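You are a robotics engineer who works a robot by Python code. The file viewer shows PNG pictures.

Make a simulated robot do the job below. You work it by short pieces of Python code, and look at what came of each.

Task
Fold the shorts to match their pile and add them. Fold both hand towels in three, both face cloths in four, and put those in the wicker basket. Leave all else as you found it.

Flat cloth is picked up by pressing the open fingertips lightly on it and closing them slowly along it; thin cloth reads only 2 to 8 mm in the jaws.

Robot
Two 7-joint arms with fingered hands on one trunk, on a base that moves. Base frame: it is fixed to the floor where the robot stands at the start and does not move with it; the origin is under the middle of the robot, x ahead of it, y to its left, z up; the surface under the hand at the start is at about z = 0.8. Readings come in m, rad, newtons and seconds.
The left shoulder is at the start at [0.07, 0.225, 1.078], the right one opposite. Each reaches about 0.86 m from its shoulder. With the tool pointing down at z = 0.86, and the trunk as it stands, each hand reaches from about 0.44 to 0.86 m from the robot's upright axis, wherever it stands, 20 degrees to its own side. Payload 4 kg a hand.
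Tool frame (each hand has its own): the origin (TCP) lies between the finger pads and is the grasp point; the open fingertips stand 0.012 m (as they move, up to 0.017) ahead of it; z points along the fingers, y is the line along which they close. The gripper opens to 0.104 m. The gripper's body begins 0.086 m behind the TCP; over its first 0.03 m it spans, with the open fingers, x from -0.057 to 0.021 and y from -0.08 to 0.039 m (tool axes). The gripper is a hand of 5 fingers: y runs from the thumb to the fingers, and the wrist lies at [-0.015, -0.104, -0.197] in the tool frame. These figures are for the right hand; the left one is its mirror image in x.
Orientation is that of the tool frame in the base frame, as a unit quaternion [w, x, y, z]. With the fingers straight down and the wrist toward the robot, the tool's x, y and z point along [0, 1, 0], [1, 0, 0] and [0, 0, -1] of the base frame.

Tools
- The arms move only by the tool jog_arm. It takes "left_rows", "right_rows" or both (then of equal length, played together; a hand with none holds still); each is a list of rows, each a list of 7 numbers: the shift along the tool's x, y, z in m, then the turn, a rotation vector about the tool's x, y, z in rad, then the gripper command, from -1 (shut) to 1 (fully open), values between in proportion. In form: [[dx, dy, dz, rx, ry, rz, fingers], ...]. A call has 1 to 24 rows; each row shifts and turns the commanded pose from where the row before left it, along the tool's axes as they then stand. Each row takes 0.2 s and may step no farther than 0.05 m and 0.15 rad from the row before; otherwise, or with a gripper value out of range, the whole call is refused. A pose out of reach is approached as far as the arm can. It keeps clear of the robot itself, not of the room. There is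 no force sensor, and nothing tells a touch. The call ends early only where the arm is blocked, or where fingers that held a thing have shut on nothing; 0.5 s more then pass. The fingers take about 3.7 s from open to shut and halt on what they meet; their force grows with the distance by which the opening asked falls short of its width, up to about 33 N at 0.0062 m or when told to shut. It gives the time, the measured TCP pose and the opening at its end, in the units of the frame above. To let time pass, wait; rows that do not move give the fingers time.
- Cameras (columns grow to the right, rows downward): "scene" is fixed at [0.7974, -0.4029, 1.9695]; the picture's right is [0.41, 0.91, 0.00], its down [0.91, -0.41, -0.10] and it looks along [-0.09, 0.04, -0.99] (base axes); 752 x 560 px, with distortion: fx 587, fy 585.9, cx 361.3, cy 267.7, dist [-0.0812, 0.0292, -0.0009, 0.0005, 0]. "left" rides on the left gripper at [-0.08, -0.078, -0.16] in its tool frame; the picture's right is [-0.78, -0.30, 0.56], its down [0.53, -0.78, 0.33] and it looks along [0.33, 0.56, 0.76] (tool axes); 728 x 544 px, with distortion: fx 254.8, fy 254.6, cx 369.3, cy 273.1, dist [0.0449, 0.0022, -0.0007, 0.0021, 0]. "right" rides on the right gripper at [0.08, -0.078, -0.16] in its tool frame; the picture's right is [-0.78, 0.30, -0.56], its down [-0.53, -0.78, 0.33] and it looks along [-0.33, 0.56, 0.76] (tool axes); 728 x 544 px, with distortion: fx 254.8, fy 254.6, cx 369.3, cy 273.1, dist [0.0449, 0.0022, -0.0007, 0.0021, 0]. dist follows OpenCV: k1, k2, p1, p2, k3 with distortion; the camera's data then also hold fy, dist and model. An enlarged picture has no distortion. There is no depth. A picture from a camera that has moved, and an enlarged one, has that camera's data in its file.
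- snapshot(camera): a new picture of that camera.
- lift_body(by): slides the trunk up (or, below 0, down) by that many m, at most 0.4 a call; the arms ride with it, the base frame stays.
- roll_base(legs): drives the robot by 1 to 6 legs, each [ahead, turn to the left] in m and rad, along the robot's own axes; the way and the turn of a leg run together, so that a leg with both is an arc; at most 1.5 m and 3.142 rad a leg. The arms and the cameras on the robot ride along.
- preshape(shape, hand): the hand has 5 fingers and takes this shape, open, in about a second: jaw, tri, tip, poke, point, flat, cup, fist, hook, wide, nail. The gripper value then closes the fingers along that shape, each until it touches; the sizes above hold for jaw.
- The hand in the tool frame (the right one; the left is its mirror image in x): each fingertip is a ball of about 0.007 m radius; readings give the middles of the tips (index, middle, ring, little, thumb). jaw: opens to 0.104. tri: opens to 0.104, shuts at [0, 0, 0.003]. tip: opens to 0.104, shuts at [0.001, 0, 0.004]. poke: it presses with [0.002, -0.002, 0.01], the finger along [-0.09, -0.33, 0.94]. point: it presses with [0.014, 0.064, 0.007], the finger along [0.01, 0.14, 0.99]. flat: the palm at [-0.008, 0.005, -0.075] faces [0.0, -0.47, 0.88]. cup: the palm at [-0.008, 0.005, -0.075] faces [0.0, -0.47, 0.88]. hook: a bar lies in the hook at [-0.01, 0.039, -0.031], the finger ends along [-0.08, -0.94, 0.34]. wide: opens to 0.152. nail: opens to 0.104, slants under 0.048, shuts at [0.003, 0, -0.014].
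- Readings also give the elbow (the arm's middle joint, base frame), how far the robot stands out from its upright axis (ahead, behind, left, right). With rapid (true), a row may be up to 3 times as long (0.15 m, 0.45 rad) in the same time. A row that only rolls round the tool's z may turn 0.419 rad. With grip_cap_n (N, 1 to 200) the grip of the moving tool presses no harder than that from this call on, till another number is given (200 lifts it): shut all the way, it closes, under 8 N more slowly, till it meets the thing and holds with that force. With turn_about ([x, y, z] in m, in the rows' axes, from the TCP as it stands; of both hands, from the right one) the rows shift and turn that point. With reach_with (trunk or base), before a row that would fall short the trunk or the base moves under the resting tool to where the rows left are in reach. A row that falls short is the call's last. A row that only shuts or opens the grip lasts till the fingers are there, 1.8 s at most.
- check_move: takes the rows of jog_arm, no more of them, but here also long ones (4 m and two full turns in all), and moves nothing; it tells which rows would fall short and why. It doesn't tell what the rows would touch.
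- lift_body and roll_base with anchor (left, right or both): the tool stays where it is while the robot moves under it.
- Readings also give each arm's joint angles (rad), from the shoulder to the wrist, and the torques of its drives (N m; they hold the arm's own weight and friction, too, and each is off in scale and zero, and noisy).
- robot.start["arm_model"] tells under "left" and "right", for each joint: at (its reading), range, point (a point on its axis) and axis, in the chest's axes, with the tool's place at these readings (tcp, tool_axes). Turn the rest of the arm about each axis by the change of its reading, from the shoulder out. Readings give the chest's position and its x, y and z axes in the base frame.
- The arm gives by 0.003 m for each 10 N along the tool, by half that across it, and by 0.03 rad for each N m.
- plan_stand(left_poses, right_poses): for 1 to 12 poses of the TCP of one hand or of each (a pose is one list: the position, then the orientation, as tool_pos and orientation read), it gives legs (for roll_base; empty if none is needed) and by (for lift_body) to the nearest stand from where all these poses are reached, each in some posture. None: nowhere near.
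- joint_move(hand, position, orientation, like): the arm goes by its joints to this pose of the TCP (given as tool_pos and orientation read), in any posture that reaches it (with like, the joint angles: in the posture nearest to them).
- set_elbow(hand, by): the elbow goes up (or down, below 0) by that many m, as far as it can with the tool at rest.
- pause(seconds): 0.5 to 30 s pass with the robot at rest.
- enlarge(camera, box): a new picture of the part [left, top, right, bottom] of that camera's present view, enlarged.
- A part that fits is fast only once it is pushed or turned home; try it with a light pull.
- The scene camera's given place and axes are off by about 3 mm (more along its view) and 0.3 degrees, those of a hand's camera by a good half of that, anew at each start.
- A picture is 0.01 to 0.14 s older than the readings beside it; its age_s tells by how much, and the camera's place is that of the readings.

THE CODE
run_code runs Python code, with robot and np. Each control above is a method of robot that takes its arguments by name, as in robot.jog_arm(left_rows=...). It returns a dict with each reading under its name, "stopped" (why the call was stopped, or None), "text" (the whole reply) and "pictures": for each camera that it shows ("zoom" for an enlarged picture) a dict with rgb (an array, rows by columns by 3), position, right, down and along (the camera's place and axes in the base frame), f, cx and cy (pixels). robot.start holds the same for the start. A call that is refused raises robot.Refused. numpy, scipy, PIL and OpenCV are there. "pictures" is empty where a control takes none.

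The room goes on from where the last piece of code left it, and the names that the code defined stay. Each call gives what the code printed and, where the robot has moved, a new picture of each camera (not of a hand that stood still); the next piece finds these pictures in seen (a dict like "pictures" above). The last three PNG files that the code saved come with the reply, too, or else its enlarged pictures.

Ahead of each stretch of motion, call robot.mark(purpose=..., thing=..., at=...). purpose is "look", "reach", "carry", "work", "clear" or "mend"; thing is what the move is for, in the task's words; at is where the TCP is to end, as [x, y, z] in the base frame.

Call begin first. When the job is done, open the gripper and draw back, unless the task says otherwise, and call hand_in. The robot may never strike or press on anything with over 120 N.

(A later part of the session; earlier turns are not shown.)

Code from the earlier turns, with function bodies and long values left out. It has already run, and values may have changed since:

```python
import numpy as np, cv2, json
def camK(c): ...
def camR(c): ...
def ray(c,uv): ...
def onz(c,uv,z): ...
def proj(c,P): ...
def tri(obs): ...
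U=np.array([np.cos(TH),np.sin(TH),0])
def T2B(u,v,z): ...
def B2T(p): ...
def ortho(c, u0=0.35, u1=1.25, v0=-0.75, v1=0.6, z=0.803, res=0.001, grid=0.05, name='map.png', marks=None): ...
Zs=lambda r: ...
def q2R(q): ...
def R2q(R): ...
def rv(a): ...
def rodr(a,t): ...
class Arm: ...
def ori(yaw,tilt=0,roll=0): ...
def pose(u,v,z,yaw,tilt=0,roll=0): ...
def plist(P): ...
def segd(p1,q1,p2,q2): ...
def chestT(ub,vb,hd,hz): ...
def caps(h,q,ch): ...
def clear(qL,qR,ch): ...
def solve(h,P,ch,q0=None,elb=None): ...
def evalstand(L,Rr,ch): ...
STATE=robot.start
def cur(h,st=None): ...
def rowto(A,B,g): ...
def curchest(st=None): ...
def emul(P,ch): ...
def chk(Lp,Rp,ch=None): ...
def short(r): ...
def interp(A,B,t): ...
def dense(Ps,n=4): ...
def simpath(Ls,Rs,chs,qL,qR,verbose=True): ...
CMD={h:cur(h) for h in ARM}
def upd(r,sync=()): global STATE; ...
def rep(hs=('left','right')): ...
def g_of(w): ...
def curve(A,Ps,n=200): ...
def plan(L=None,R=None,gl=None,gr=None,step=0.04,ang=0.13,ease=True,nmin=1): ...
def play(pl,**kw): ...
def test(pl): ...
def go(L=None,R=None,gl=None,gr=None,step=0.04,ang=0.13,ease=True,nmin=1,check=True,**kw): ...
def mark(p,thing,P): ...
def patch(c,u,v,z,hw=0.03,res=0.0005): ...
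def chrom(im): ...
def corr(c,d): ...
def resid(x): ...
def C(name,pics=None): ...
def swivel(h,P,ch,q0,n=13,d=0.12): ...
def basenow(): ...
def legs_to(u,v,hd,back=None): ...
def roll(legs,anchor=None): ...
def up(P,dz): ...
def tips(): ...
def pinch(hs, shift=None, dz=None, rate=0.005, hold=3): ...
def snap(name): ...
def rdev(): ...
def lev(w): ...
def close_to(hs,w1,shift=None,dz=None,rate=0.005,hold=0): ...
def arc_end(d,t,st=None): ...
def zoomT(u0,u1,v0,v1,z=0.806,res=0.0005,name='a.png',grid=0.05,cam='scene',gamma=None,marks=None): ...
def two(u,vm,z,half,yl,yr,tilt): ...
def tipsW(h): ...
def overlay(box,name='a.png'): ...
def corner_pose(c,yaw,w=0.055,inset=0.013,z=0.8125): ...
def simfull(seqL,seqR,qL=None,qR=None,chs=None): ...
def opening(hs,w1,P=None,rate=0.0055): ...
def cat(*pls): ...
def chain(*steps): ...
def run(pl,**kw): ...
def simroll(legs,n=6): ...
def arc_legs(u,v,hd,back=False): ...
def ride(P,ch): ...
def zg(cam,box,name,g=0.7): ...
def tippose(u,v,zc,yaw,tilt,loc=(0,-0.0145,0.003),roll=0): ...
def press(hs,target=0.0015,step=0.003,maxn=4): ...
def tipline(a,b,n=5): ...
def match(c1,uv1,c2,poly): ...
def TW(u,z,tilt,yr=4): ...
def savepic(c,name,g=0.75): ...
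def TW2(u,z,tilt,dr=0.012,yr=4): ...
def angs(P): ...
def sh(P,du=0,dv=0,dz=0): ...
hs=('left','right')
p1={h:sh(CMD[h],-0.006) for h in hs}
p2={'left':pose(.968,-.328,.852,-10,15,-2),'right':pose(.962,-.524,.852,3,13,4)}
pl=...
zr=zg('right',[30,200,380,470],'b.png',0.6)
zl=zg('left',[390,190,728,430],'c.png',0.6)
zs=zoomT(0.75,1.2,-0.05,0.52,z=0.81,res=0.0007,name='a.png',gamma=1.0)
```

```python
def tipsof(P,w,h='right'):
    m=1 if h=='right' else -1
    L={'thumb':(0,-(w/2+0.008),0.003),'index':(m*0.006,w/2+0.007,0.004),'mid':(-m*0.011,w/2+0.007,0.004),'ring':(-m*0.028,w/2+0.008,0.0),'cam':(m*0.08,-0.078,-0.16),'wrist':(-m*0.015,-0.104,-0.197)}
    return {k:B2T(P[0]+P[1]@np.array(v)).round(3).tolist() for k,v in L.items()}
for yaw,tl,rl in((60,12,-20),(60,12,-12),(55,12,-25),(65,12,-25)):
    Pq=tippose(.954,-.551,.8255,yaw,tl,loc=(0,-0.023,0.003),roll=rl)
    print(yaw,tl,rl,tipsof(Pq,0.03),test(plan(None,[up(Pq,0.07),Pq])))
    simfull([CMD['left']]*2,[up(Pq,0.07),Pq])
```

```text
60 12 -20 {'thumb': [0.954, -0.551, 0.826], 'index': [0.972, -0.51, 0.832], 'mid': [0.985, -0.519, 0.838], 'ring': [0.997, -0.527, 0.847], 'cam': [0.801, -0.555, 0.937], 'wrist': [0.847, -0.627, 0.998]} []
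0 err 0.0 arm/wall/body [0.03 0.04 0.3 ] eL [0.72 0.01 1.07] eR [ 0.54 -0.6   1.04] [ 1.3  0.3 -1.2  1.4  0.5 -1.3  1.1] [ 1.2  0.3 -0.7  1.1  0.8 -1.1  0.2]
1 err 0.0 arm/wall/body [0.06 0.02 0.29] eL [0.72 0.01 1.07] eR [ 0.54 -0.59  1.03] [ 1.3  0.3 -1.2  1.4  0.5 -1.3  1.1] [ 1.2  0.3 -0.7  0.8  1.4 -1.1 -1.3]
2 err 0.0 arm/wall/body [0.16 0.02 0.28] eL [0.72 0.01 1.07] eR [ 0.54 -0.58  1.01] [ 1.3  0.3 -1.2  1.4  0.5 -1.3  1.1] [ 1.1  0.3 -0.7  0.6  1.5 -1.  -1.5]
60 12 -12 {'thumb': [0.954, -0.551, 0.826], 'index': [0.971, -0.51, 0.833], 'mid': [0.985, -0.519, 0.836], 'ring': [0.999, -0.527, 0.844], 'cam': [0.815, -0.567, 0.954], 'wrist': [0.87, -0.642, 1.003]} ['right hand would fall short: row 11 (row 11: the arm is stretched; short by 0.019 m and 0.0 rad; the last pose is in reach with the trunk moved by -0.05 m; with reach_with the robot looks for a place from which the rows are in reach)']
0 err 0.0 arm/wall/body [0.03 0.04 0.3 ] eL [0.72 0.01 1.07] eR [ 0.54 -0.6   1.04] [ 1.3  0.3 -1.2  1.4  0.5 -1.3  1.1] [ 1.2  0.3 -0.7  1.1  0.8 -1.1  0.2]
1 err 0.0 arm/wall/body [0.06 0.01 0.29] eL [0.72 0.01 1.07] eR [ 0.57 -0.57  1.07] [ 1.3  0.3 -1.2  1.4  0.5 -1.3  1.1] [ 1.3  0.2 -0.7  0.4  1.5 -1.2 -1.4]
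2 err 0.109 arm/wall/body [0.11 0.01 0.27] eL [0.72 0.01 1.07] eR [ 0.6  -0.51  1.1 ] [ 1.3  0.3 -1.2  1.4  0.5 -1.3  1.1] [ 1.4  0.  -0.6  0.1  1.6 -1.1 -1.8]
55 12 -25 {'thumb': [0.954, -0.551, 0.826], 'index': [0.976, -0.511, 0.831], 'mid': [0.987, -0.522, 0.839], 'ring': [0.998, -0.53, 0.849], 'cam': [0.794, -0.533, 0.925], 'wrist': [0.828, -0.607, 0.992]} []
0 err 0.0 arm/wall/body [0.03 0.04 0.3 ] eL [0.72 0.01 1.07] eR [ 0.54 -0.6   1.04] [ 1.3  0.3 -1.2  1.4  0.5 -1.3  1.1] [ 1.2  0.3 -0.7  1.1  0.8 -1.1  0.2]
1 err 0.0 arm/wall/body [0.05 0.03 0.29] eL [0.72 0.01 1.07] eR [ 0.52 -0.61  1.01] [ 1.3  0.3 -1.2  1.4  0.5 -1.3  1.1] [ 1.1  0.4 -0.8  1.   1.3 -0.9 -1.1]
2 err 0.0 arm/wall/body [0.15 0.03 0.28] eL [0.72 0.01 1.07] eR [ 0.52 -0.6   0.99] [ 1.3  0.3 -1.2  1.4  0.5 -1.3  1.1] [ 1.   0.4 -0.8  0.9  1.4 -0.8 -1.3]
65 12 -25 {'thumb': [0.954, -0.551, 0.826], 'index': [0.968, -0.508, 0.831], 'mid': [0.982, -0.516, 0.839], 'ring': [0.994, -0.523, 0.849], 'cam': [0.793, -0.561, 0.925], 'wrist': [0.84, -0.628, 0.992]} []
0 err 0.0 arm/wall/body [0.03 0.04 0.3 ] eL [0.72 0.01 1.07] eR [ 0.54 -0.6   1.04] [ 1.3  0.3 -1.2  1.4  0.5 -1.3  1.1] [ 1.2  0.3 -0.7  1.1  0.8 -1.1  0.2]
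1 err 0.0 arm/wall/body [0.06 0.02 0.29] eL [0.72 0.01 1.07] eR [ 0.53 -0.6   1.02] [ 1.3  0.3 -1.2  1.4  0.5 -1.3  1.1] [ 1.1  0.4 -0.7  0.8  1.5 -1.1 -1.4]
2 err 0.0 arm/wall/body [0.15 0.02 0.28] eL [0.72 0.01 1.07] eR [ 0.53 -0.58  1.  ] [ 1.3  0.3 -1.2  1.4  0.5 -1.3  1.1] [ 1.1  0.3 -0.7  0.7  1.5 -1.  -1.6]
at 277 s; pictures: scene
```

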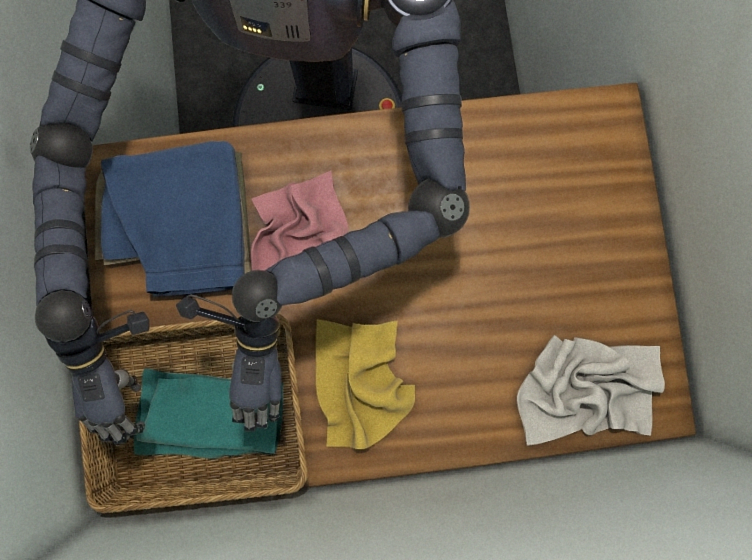

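```python
for yaw,tl,rl in((48,10,-15),(45,10,-18),(50,8,-20),(45,8,-14),(42,8,-16)):
    Pq=tippose(.954,-.551,.8255,yaw,tl,loc=(0,-0.023,0.003),roll=rl)
    print(yaw,tl,rl,tipsof(Pq,0.03),test(plan(None,[up(Pq,0.07),Pq])))
    simfull([CMD['left']]*2,[up(Pq,0.07),Pq])
```

```text
48 10 -15 {'thumb': [0.954, -0.551, 0.826], 'index': [0.98, -0.514, 0.831], 'mid': [0.992, -0.526, 0.835], 'ring': [1.003, -0.536, 0.843], 'cam': [0.813, -0.529, 0.951], 'wrist': [0.85, -0.611, 1.006]} []
0 err 0.0 arm/wall/body [0.03 0.04 0.3 ] eL [0.72 0.01 1.07] eR [ 0.54 -0.6   1.04] [ 1.3  0.3 -1.2  1.4  0.5 -1.3  1.1] [ 1.2  0.3 -0.7  1.1  0.8 -1.1  0.2]
1 err 0.0 arm/wall/body [0.05 0.04 0.29] eL [0.72 0.01 1.07] eR [ 0.54 -0.59  1.03] [ 1.3  0.3 -1.2  1.4  0.5 -1.3  1.1] [ 1.2  0.3 -0.7  0.8  1.3 -1.  -1. ]
2 err 0.0 arm/wall/body [0.15 0.04 0.28] eL [0.72 0.01 1.07] eR [ 0.54 -0.58  1.01] [ 1.3  0.3 -1.2  1.4  0.5 -1.3  1.1] [ 1.1  0.3 -0.7  0.7  1.3 -0.9 -1.1]
45 10 -18 {'thumb': [0.954, -0.551, 0.826], 'index': [0.982, -0.516, 0.831], 'mid': [0.993, -0.528, 0.836], 'ring': [1.003, -0.539, 0.845], 'cam': [0.81, -0.516, 0.944], 'wrist': [0.84, -0.598, 1.003]} []
0 err 0.0 arm/wall/body [0.03 0.04 0.3 ] eL [0.72 0.01 1.07] eR [ 0.54 -0.6   1.04] [ 1.3  0.3 -1.2  1.4  0.5 -1.3  1.1] [ 1.2  0.3 -0.7  1.1  0.8 -1.1  0.2]
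1 err 0.0 arm/wall/body [0.05 0.04 0.29] eL [0.72 0.01 1.07] eR [ 0.53 -0.6   1.02] [ 1.3  0.3 -1.2  1.4  0.5 -1.3  1.1] [ 1.1  0.4 -0.8  0.9  1.2 -1.  -0.9]
2 err 0.0 arm/wall/body [0.15 0.04 0.28] eL [0.72 0.01 1.07] eR [ 0.53 -0.59  1.  ] [ 1.3  0.3 -1.2  1.4  0.5 -1.3  1.1] [ 1.1  0.3 -0.8  0.8  1.3 -0.9 -1. ]
50 8 -20 {'thumb': [0.954, -0.551, 0.826], 'index': [0.979, -0.513, 0.829], 'mid': [0.991, -0.524, 0.835], 'ring': [1.002, -0.534, 0.844], 'cam': [0.807, -0.522, 0.942], 'wrist': [0.844, -0.598, 1.005]} []
0 err 0.0 arm/wall/body [0.03 0.04 0.3 ] eL [0.72 0.01 1.07] eR [ 0.54 -0.6   1.04] [ 1.3  0.3 -1.2  1.4  0.5 -1.3  1.1] [ 1.2  0.3 -0.7  1.1  0.8 -1.1  0.2]
1 err 0.0 arm/wall/body [0.05 0.04 0.29] eL [0.72 0.01 1.07] eR [ 0.54 -0.6   1.03] [ 1.3  0.3 -1.2  1.4  0.5 -1.3  1.1] [ 1.2  0.4 -0.8  0.9  1.3 -1.  -1. ]
2 err 0.0 arm/wall/body [0.15 0.04 0.28] eL [0.72 0.01 1.07] eR [ 0.53 -0.59  1.  ] [ 1.3  0.3 -1.2  1.4  0.5 -1.3  1.1] [ 1.1  0.3 -0.8  0.8  1.3 -0.9 -1.1]
45 8 -14 {'thumb': [0.954, -0.551, 0.826], 'index': [0.982, -0.515, 0.829], 'mid': [0.993, -0.527, 0.833], 'ring': [1.004, -0.538, 0.841], 'cam': [0.819, -0.52, 0.955], 'wrist': [0.854, -0.603, 1.01]} []
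0 err 0.0 arm/wall/body [0.03 0.04 0.3 ] eL [0.72 0.01 1.07] eR [ 0.54 -0.6   1.04] [ 1.3  0.3 -1.2  1.4  0.5 -1.3  1.1] [ 1.2  0.3 -0.7  1.1  0.8 -1.1  0.2]
1 err 0.0 arm/wall/body [0.05 0.04 0.29] eL [0.72 0.01 1.07] eR [ 0.55 -0.59  1.04] [ 1.3  0.3 -1.2  1.4  0.5 -1.3  1.1] [ 1.2  0.3 -0.8  0.8  1.3 -1.  -0.9]
2 err 0.0 arm/wall/body [0.14 0.05 0.28] eL [0.72 0.01 1.07] eR [ 0.54 -0.58  1.01] [ 1.3  0.3 -1.2  1.4  0.5 -1.3  1.1] [ 1.1  0.3 -0.8  0.7  1.3 -0.9 -1.1]
42 8 -16 {'thumb': [0.954, -0.551, 0.826], 'index': [0.984, -0.517, 0.829], 'mid': [0.994, -0.529, 0.834], 'ring': [1.004, -0.541, 0.842], 'cam': [0.818, -0.509, 0.951], 'wrist': [0.847, -0.593, 1.009]} []
0 err 0.0 arm/wall/body [0.03 0.04 0.3 ] eL [0.72 0.01 1.07] eR [ 0.54 -0.6   1.04] [ 1.3  0.3 -1.2  1.4  0.5 -1.3  1.1] [ 1.2  0.3 -0.7  1.1  0.8 -1.1  0.2]
1 err 0.0 arm/wall/body [0.05 0.04 0.29] eL [0.72 0.01 1.07] eR [ 0.54 -0.6   1.03] [ 1.3  0.3 -1.2  1.4  0.5 -1.3  1.1] [ 1.2  0.3 -0.8  0.9  1.2 -1.  -0.8]
2 err 0.0 arm/wall/body [0.13 0.05 0.28] eL [0.72 0.01 1.07] eR [ 0.54 -0.58  1.  ] [ 1.3  0.3 -1.2  1.4  0.5 -1.3  1.1] [ 1.1  0.3 -0.8  0.8  1.2 -0.9 -0.9]
at 277 s; pictures: scene
```

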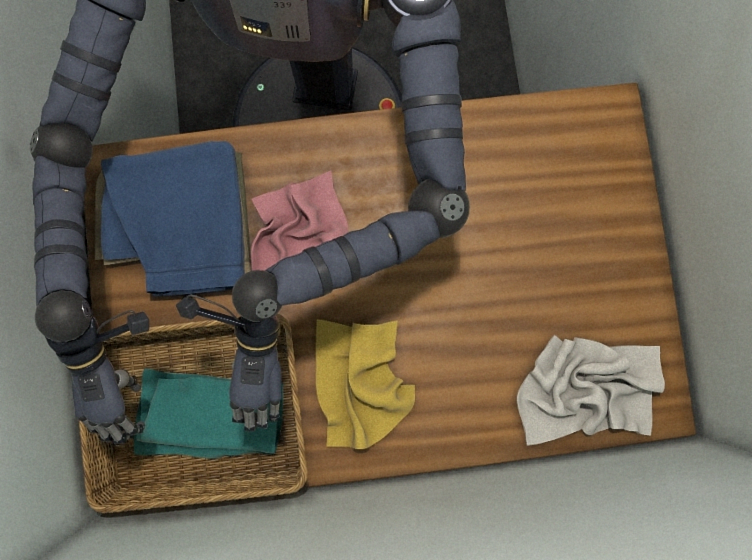

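```python
Pq=tippose(.951,-.550,.8255,48,11,loc=(0,-0.023,0.003),roll=-15)
mark('mend','teal hand towel (tucked corner)',Pq)
go(R=[up(Pq,0.07),up(Pq,0.002)],gr=[g_of(0.03),g_of(0.03)],step=[0.03,0.015],ang=0.12)
rep(('right',)); print(tipsof(cur('right'),STATE['right_grip_width']))
zl=zg('left',[560,190,728,380],'c.png',0.55)
zr=zg('right',[230,220,450,420],'b.png',0.55)
```

```text
right T [ 0.9654 -0.5328  0.8347] dev [ 0.3  0.3 -0. ] 0.004 w 0.0297 elb [ 0.54 -0.58  1.  ] q [ 1.08  0.28 -0.68  0.71  1.31 -0.95 -1.15]
base [ 0.27 -0.19] -15.0 chest 1.14 t 279.8
{'thumb': [0.951, -0.55, 0.827], 'index': [0.977, -0.513, 0.834], 'mid': [0.989, -0.525, 0.838], 'ring': [1.0, -0.535, 0.846], 'cam': [0.809, -0.529, 0.951], 'wrist': [0.845, -0.612, 1.005]}
at 280 s; pictures: scene, right, c.png, b.png
```

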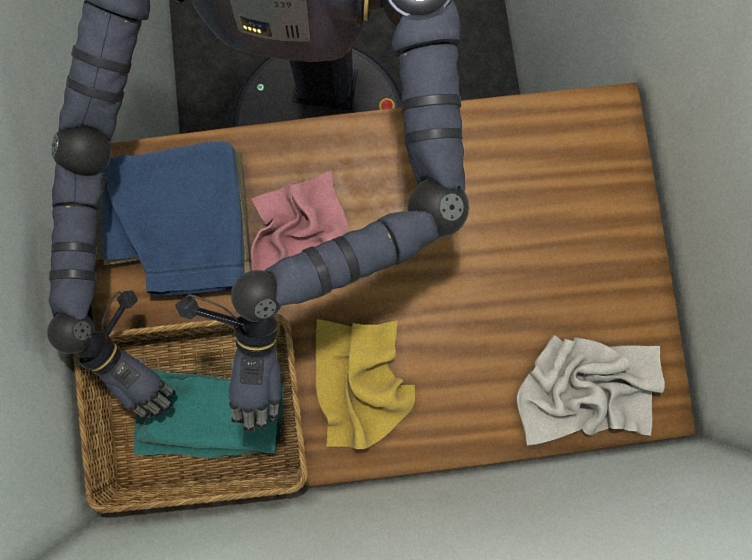

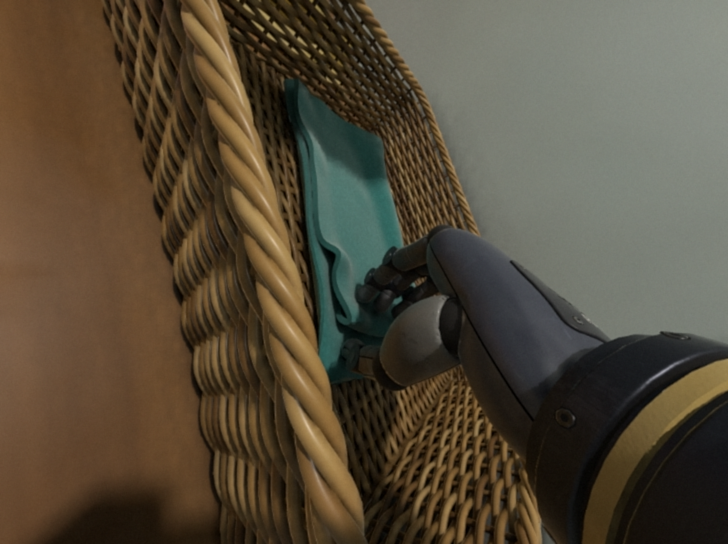

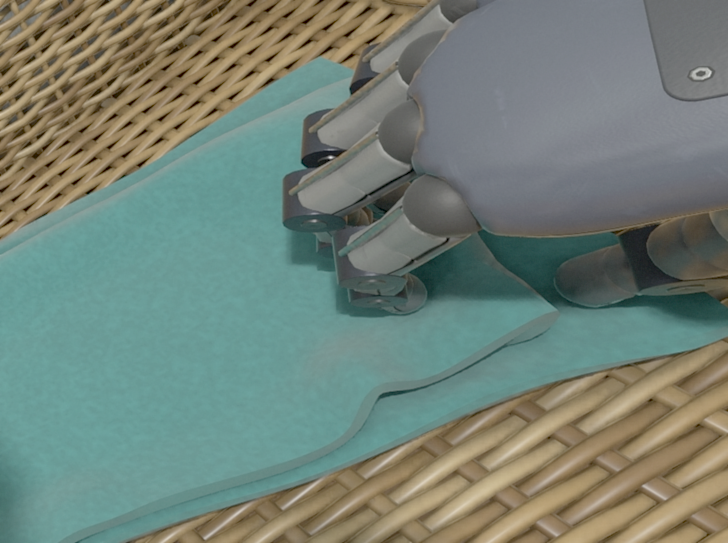

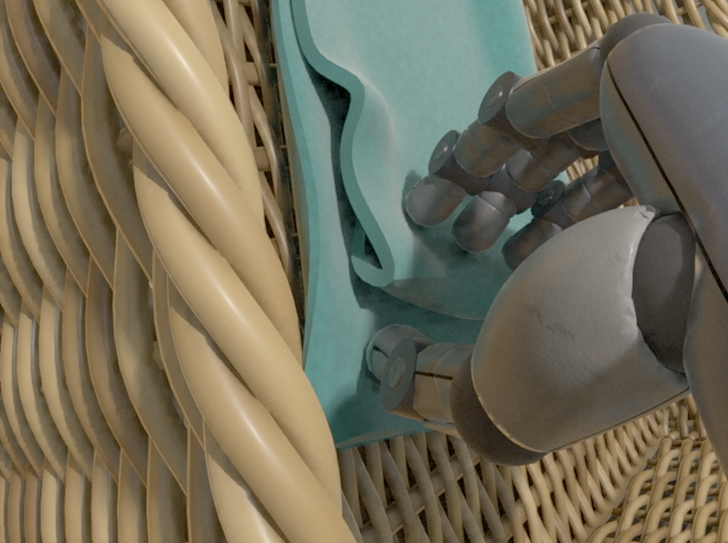

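```python
close_to(('right',),0.0,shift={'right':0.7},dz={'right':-0.001},rate=0.004,hold=3)
rep(('right',)); tips()
zl=zg('left',[560,190,728,380],'c.png',0.55)
zr=zg('right',[270,230,430,390],'b.png',0.55)
```

```text
right T [ 0.9704 -0.5269  0.8346] dev [0.1 0.5 0.9] 0.002 w 0.0062 elb [ 0.54 -0.57  1.  ] q [ 1.08  0.26 -0.66  0.69  1.32 -0.94 -1.18]
base [ 0.27 -0.19] -15.0 chest 1.14 t 282.2
left [[-0.006, 0.0323, 0.0036], [0.0104, 0.0316, 0.0043], [0.0289, 0.0328, -0.0002], [0.0015, -0.0336, 0.0031]] [15.02, -0.85, 7.33, 2.69, -0.44, 0.37, -0.06]
right [[0.0058, 0.0098, 0.0039], [-0.011, 0.0119, 0.0028], [-0.027, 0.0045, 0.0001], [0.0014, -0.003, -0.0001]] [13.47, 0.82, 2.0, 6.64, 0.33, 0.32, -0.06]
at 282 s; pictures: scene, right, c.png, b.png
```

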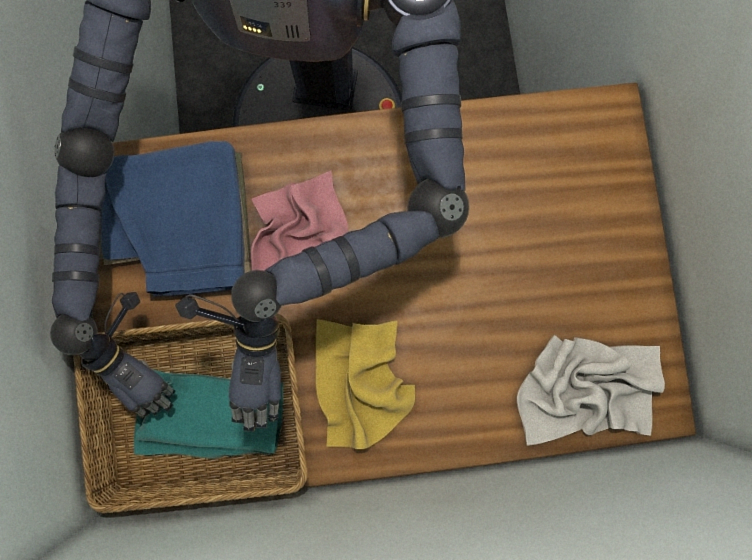

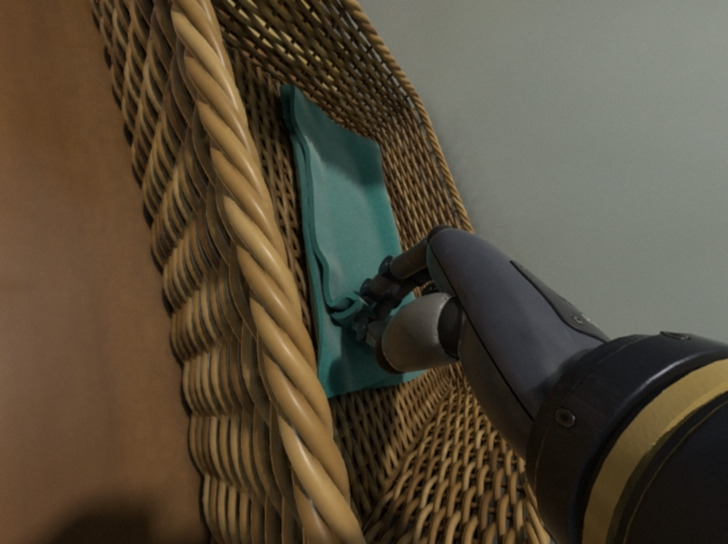

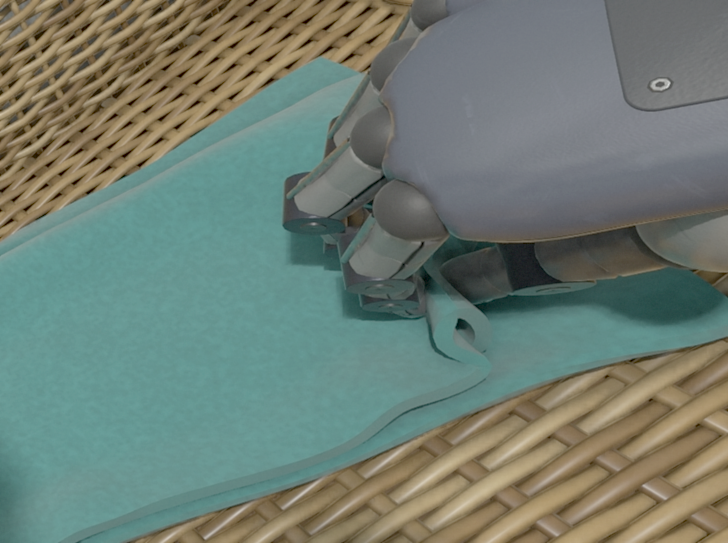

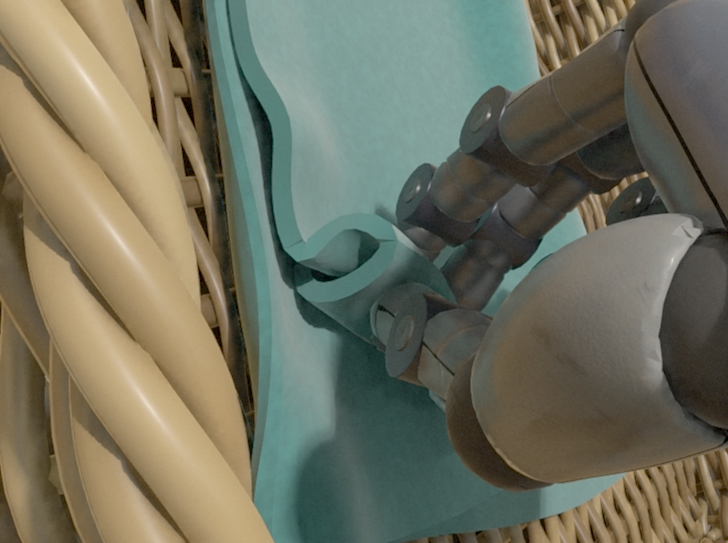

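```python
Pp=CMD['right']
go(R=[sh(Pp,0.0,-0.008,0.02),sh(Pp,0.006,-0.008,0.045)],step=0.012)
rep(('right',))
zl=zg('left',[540,150,728,380],'c.png',0.55)
zr=zg('right',[250,210,450,410],'b.png',0.55)
```

```text
right T [ 0.9758 -0.5342  0.8788] dev [-0.6  1.2  0.1] 0.006 w 0.0048 elb [ 0.54 -0.58  1.02] q [ 1.15  0.27 -0.66  0.7   1.31 -1.   -1.13]
base [ 0.27 -0.19] -15.0 chest 1.14 t 283.5
at 284 s; pictures: scene, right, c.png, b.png
```

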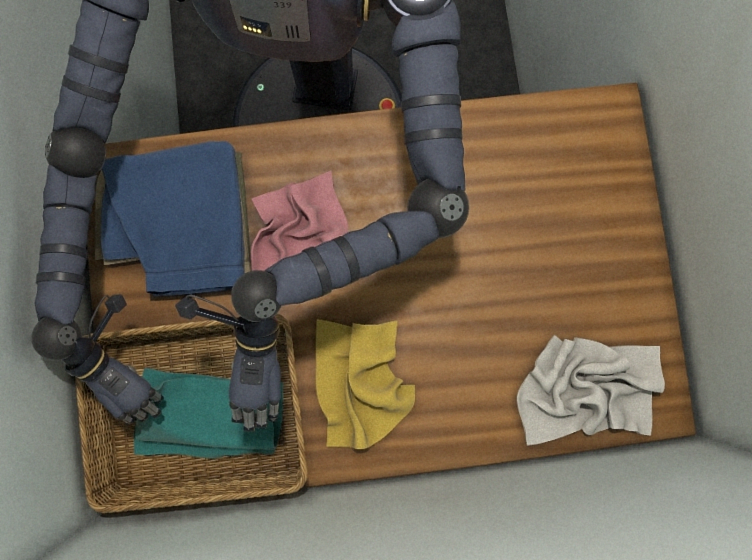

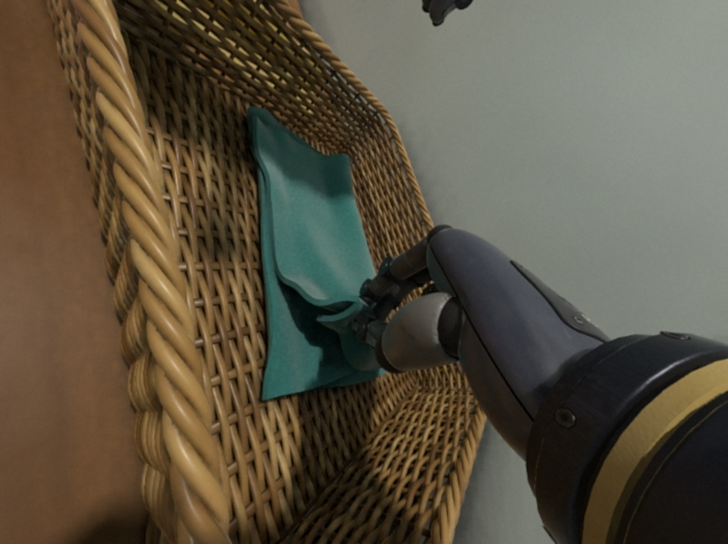

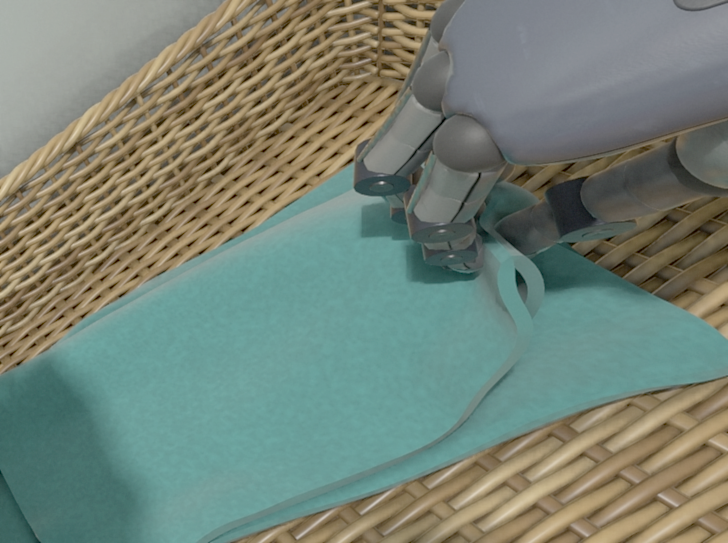

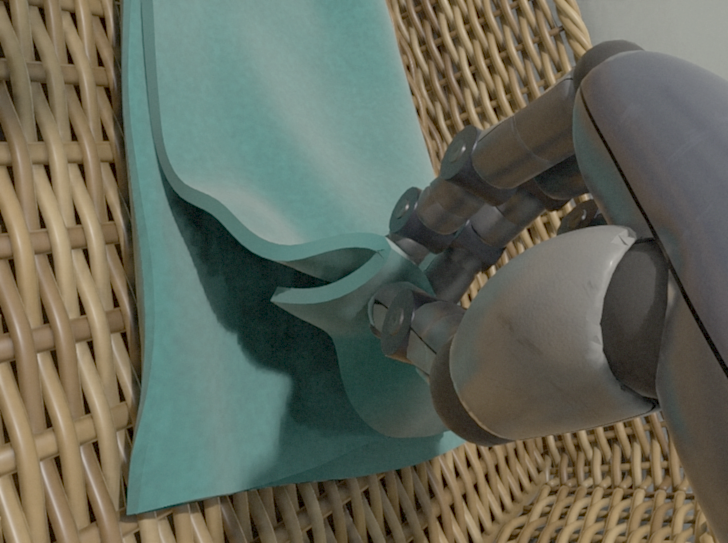

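```python
P1=pose(.982,-.533,.891,48,0,-20)
print(tipsof(P1,0.005)); simfull([CMD['left']],[P1])
hs=('right',)
pl=chain(lambda:plan(None,[P1],step=0.012,ang=0.08),lambda:opening(hs,0.05,{'right':sh(P1,-0.008,-0.009,0.003)}))
run(pl)
rep(('right',))
zl=zg('left',[480,130,728,400],'c.png',0.55)
zr=zg('right',[200,190,450,440],'b.png',0.55)
```

```text
{'thumb': [0.976, -0.541, 0.888], 'index': [0.985, -0.523, 0.885], 'mid': [0.997, -0.534, 0.891], 'ring': [1.009, -0.543, 0.901], 'cam': [0.833, -0.504, 1.014], 'wrist': [0.873, -0.575, 1.081]}
0 err 0.0 arm/wall/body [0.16 0.03 0.28] eL [0.72 0.01 1.07] eR [ 0.55 -0.58  1.02] [ 1.3  0.3 -1.2  1.4  0.5 -1.3  1.1] [ 1.1  0.3 -0.7  0.7  1.3 -1.  -1.1]
1 err 0.0 arm/wall/body [0.12 0.04 0.29] eL [0.72 0.01 1.07] eR [ 0.56 -0.57  1.05] [ 1.3  0.3 -1.2  1.4  0.5 -1.3  1.1] [ 1.2  0.2 -0.8  0.7  1.1 -1.1 -1. ]
right T [ 0.9743 -0.5406  0.8942] dev [0.3 1.4 0.2] 0.008 w 0.0481 elb [ 0.56 -0.58  1.05] q [ 1.24  0.27 -0.83  0.74  1.17 -1.05 -0.98]
base [ 0.27 -0.19] -15.0 chest 1.139 t 286.3
at 286 s; pictures: scene, right, c.png, b.png
```

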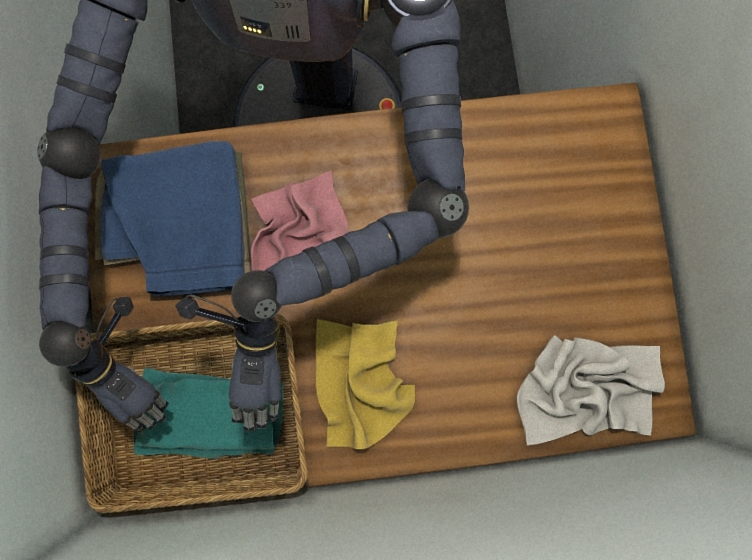

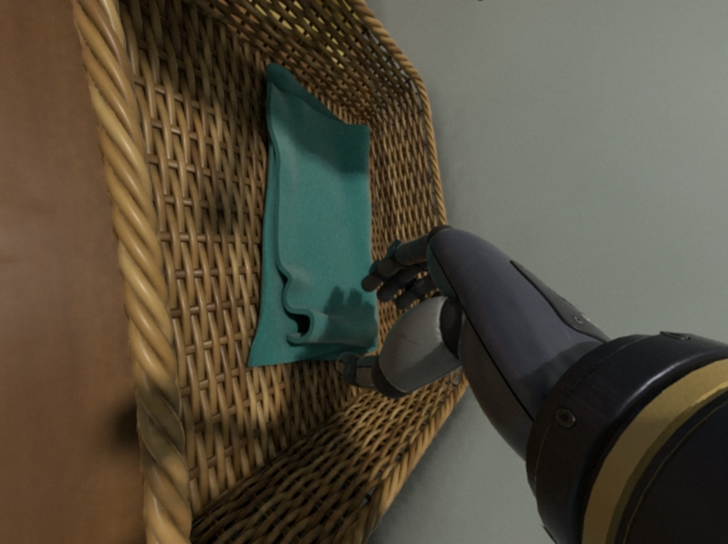

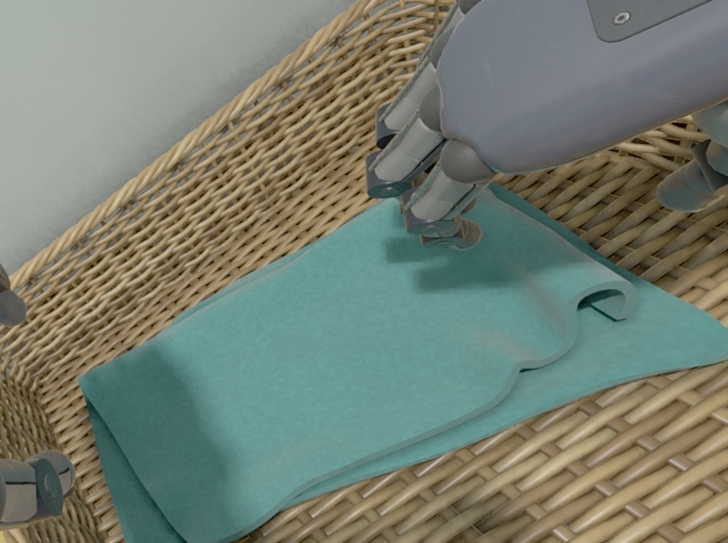

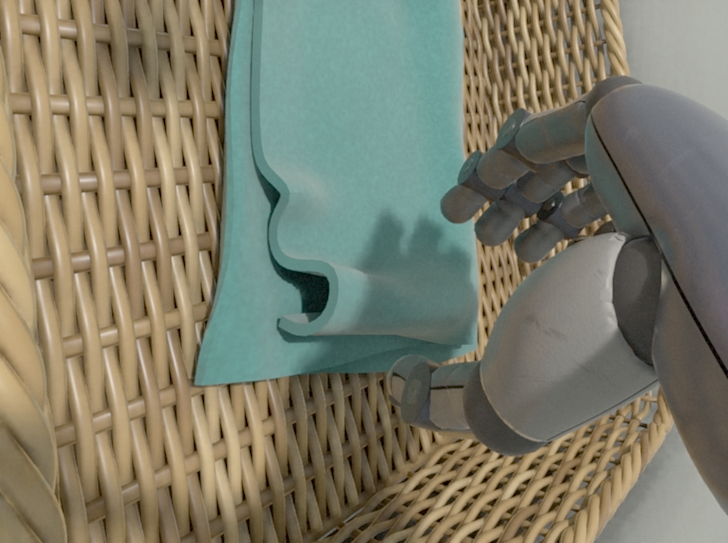

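```python
for nm,a,b in(('tip',(620,320),(281,322)),('outer',(633,298),(318,329)),('top',(600,288),(333,283)),('innerfoot',(562,352),(277,254)),('pucker',(520,368),(284,192))):
    p,e=tri([(zl,a),(zr,b)]); print(nm,B2T(p).round(3),e)
zs=zoomT(0.88,1.15,-0.65,-0.27,z=0.825,res=0.0005,name='a.png',gamma=0.6)
```

```text
tip [ 0.954 -0.548  0.823] [0.0011, 0.0011]
outer [ 0.952 -0.549  0.846] [0.0031, 0.0031]
top [ 0.953 -0.534  0.86 ] [0.0006, 0.0006]
innerfoot [ 0.955 -0.522  0.824] [0.0013, 0.0013]
pucker [ 0.954 -0.499  0.836] [0.0006, 0.0006]
at 286 s; pictures: a.png
```

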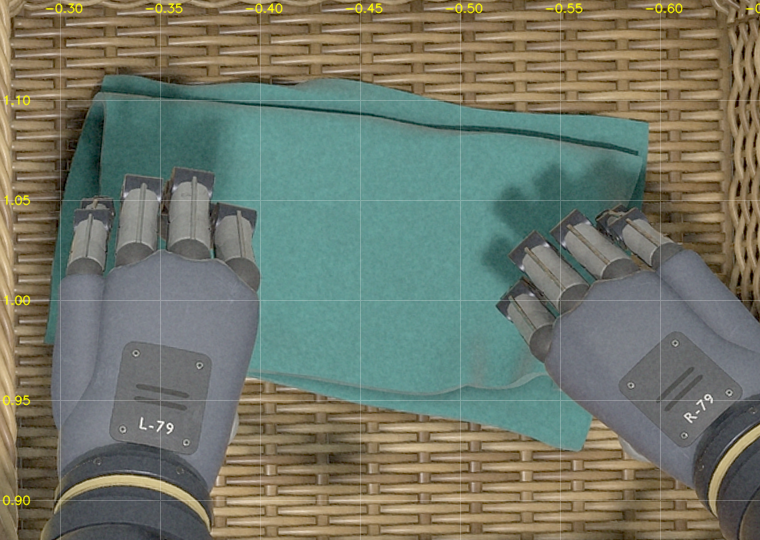

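```python
Pa=tippose(.937,-.552,.8245,46,12,loc=(0,-0.053,0.002),roll=-14)
Pl=pose(.962,-.378,.8335,-10,5,0)
print(tipsof(Pa,0.09),tipsof(Pl,0.048,'left'))
Lw=[up(Pl,0.035),Pl];Rw=[up(Pa,0.03),Pa]
simfull(Lw,Rw)
mark('mend','teal hand towel (tucked corner)',Pl)
go(L=Lw,R=Rw,gr=[g_of(0.09),g_of(0.09)],step=[0.015,0.01])
print(press(('left','right'),target=0.001,step=0.002,maxn=3))
rep()
zl=zg('left',[380,130,728,440],'c.png',0.55)
zr=zg('right',[200,100,480,440],'b.png',0.55)
```

```text
{'thumb': [0.937, -0.552, 0.824], 'index': [1.005, -0.474, 0.843], 'mid': [1.016, -0.486, 0.847], 'ring': [1.027, -0.497, 0.855], 'cam': [0.816, -0.509, 0.954], 'wrist': [0.85, -0.594, 1.006]} {'thumb': [0.931, -0.373, 0.828], 'index': [0.992, -0.389, 0.832], 'mid': [0.995, -0.373, 0.832], 'ring': [0.998, -0.356, 0.836], 'cam': [0.858, -0.441, 0.986], 'wrist': [0.846, -0.342, 1.021]}
0 err 0.0 arm/wall/body [0.13 0.06 0.29] eL [0.72 0.01 1.07] eR [ 0.56 -0.58  1.05] [ 1.3  0.3 -1.2  1.4  0.5 -1.3  1.1] [ 1.2  0.3 -0.8  0.8  1.2 -1.1 -1. ]
1 err 0.0 arm/wall/body [0.04 0.05 0.26] eL [ 0.7  -0.07  1.04] eR [ 0.54 -0.58  1.01] [ 1.2  0.1 -1.2  1.   0.5 -1.2  1.1] [ 1.1  0.3 -0.7  0.8  1.3 -1.  -1. ]
2 err 0.0 arm/wall/body [0.04 0.05 0.26] eL [ 0.7  -0.07  1.03] eR [ 0.54 -0.57  1.  ] [ 1.2  0.1 -1.3  1.   0.5 -1.2  1.1] [ 1.1  0.3 -0.7  0.8  1.3 -0.9 -1.1]
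{'left': np.float64(0.0), 'right': np.float64(0.0006)}
left T [ 0.962  -0.3817  0.8275] dev [-0.  -3.7  0. ] 0.008 w 0.0488 elb [ 0.69 -0.08  1.02] q [ 1.18  0.04 -1.25  0.95  0.45 -1.16  1.07]
right T [ 0.9722 -0.514   0.8352] dev [-0.2  0.7  0.6] 0.005 w 0.0888 elb [ 0.54 -0.57  1.  ] q [ 1.09  0.25 -0.71  0.72  1.29 -0.92 -1.08]
base [ 0.27 -0.19] -15.0 chest 1.14 t 291.3
at 291 s; pictures: scene, right, left, c.png, b.png
```

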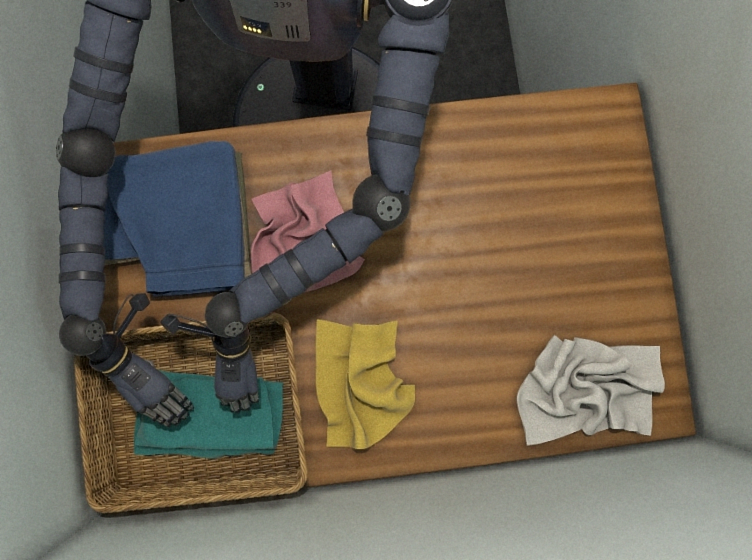

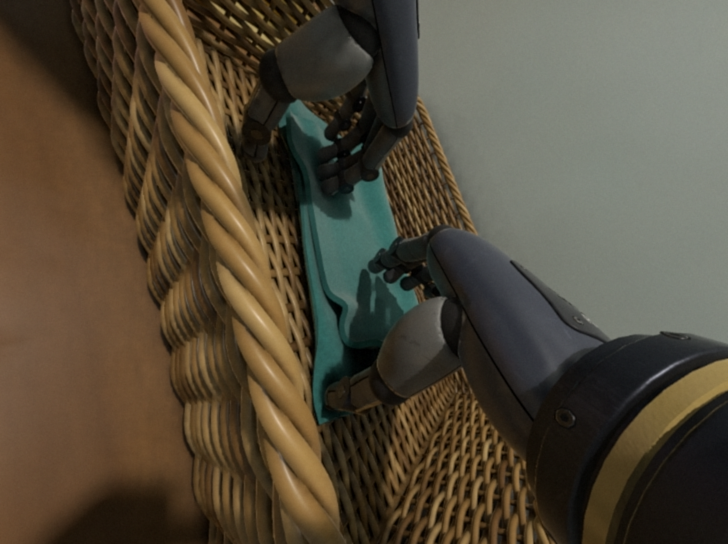

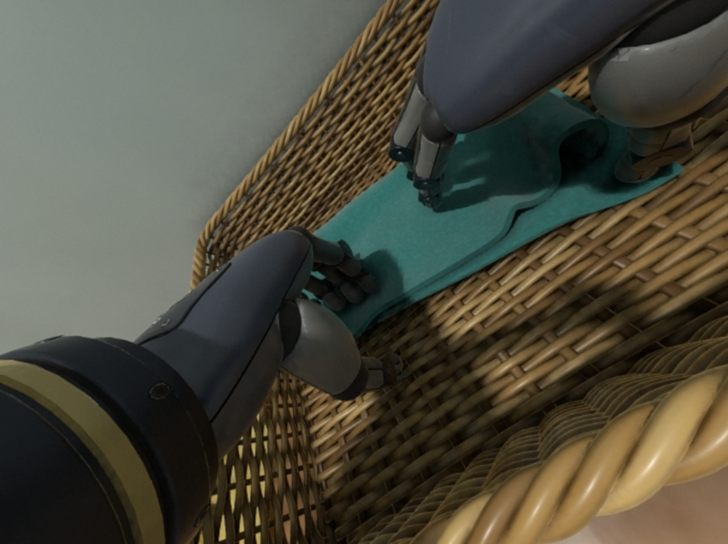

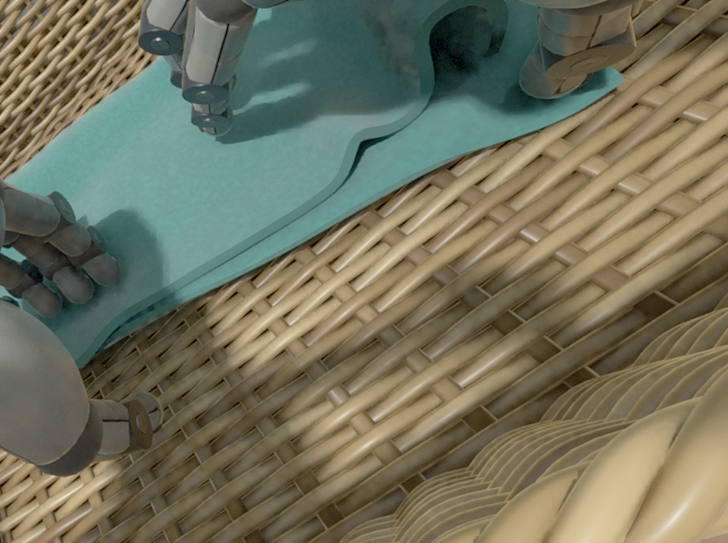

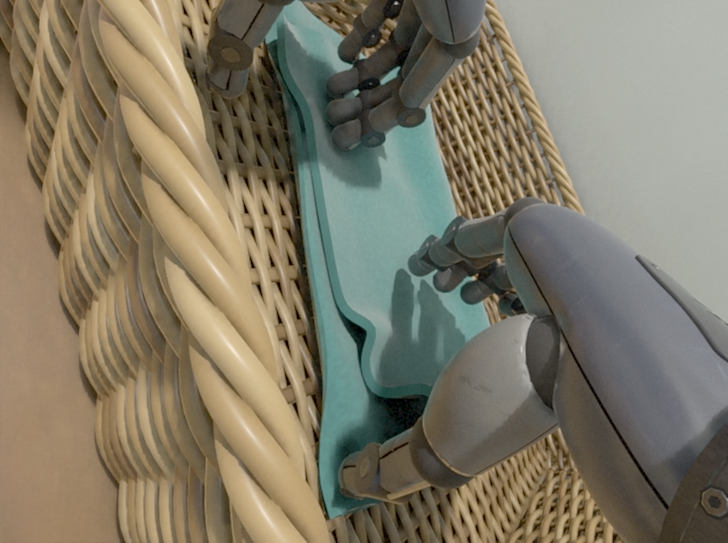

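```python
Pl0=CMD['left']
go(L=[sh(Pl0,0,0.003,-0.0012),sh(Pl0,0.003,0.027,-0.0012)],step=0.006)
rep()
zl=zg('left',[400,90,728,400],'c.png',0.55)
zr=zg('right',[200,60,480,440],'b.png',0.55)
```

```text
left T [ 0.9643 -0.3547  0.8264] dev [-0.7 -3.7  0.1] 0.009 w 0.049 elb [ 0.69 -0.05  1.02] q [ 1.18  0.13 -1.26  1.05  0.48 -1.17  1.08]
right T [ 0.9721 -0.5137  0.8355] dev [-0.3  1.   0.9] 0.005 w 0.0906 elb [ 0.54 -0.57  1.  ] q [ 1.09  0.25 -0.71  0.72  1.29 -0.92 -1.08]
base [ 0.27 -0.19] -15.0 chest 1.14 t 292.9
at 293 s; pictures: scene, left, c.png, b.png
```

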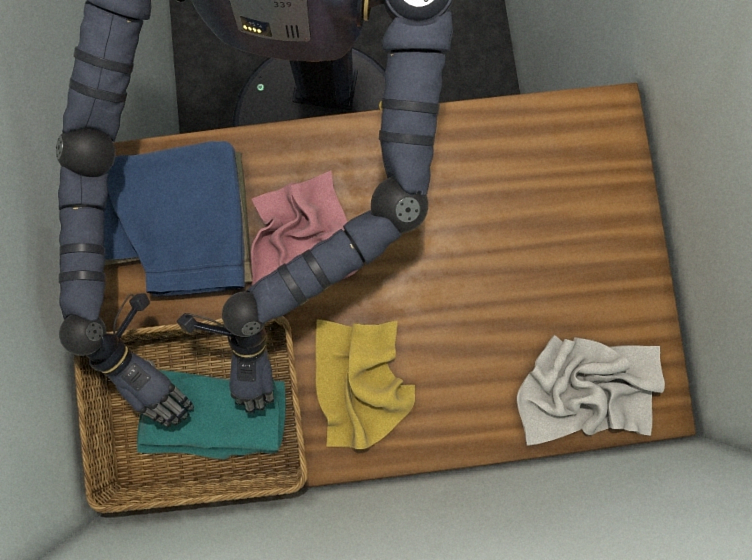

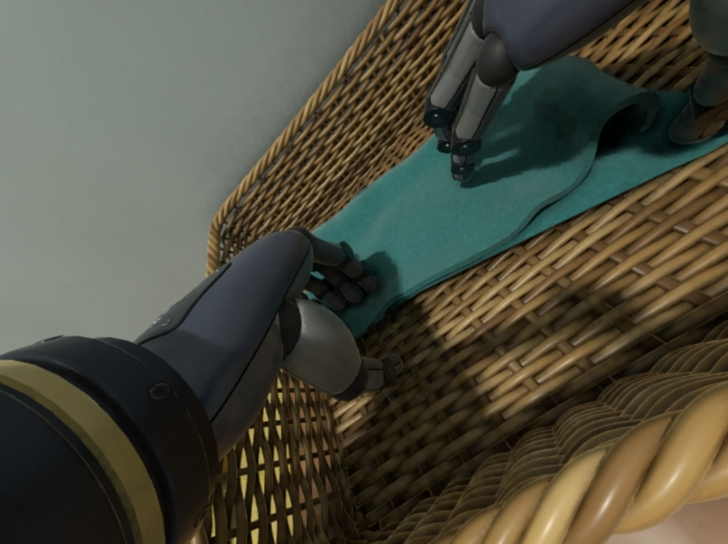

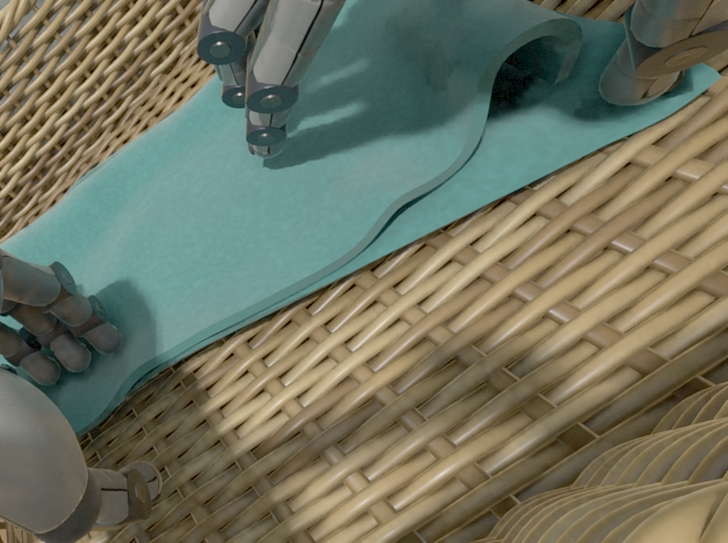

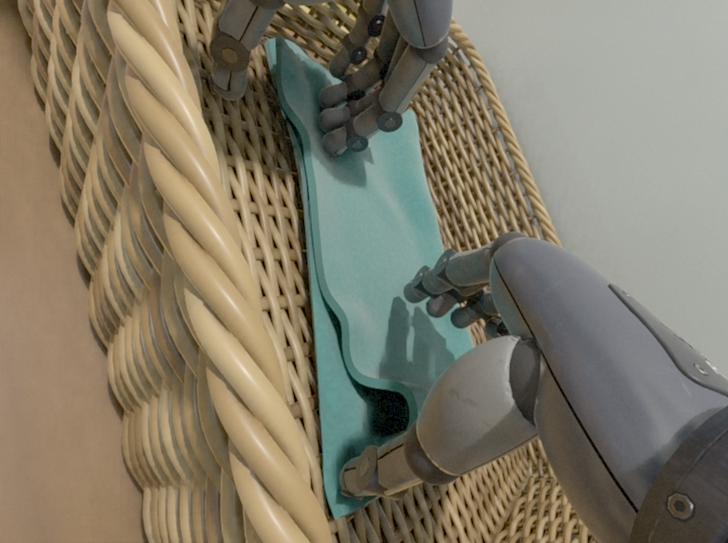

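```python
print('tip',B2T(onz(zl,(562,83),0.821)).round(3),B2T(onz(zl,(562,83),0.825)).round(3))
for nm,a,b in(('innerfoot',(455,172),(352,372)),('pucker',(395,208),(335,312)),('top',(500,70),(405,390)),('Mcorner',(724,78),(331,518))):
    p,e=tri([(zl,a),(zr,b)]); print(nm,B2T(p).round(3),e)
def onu(c,uv,u):
    o,d=ray(c,uv); return o+d*(u-o@U)/(d@U)
for uv in((562,83),(578,35),(550,28),(500,70),(485,130),(455,172)): print(uv,B2T(onu(zl,uv,0.955)).round(3))
print(tipsof(cur('right'),0.09))
zs=zoomT(0.88,1.15,-0.65,-0.27,z=0.82,res=0.0005,name='a.png',gamma=0.6)
```

```text
tip [ 0.951 -0.543  0.821] [ 0.949 -0.54   0.825]
innerfoot [ 0.952 -0.505  0.821] [0.0017, 0.0017]
pucker [ 0.946 -0.477  0.832] [0.0017, 0.0017]
top [ 0.952 -0.52   0.849] [0.0009, 0.0009]
Mcorner [ 0.922 -0.559  0.817] [0.0006, 0.0006]
(562, 83) [ 0.955 -0.548  0.814]
(578, 35) [ 0.955 -0.551  0.831]
(550, 28) [ 0.955 -0.54   0.843]
(500, 70) [ 0.955 -0.524  0.843]
(485, 130) [ 0.955 -0.519  0.822]
(455, 172) [ 0.955 -0.508  0.813]
{'thumb': [0.937, -0.551, 0.822], 'index': [1.005, -0.473, 0.841], 'mid': [1.016, -0.485, 0.845], 'ring': [1.027, -0.496, 0.853], 'cam': [0.816, -0.508, 0.952], 'wrist': [0.85, -0.592, 1.005]}
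at 293 s; pictures: a.png
```

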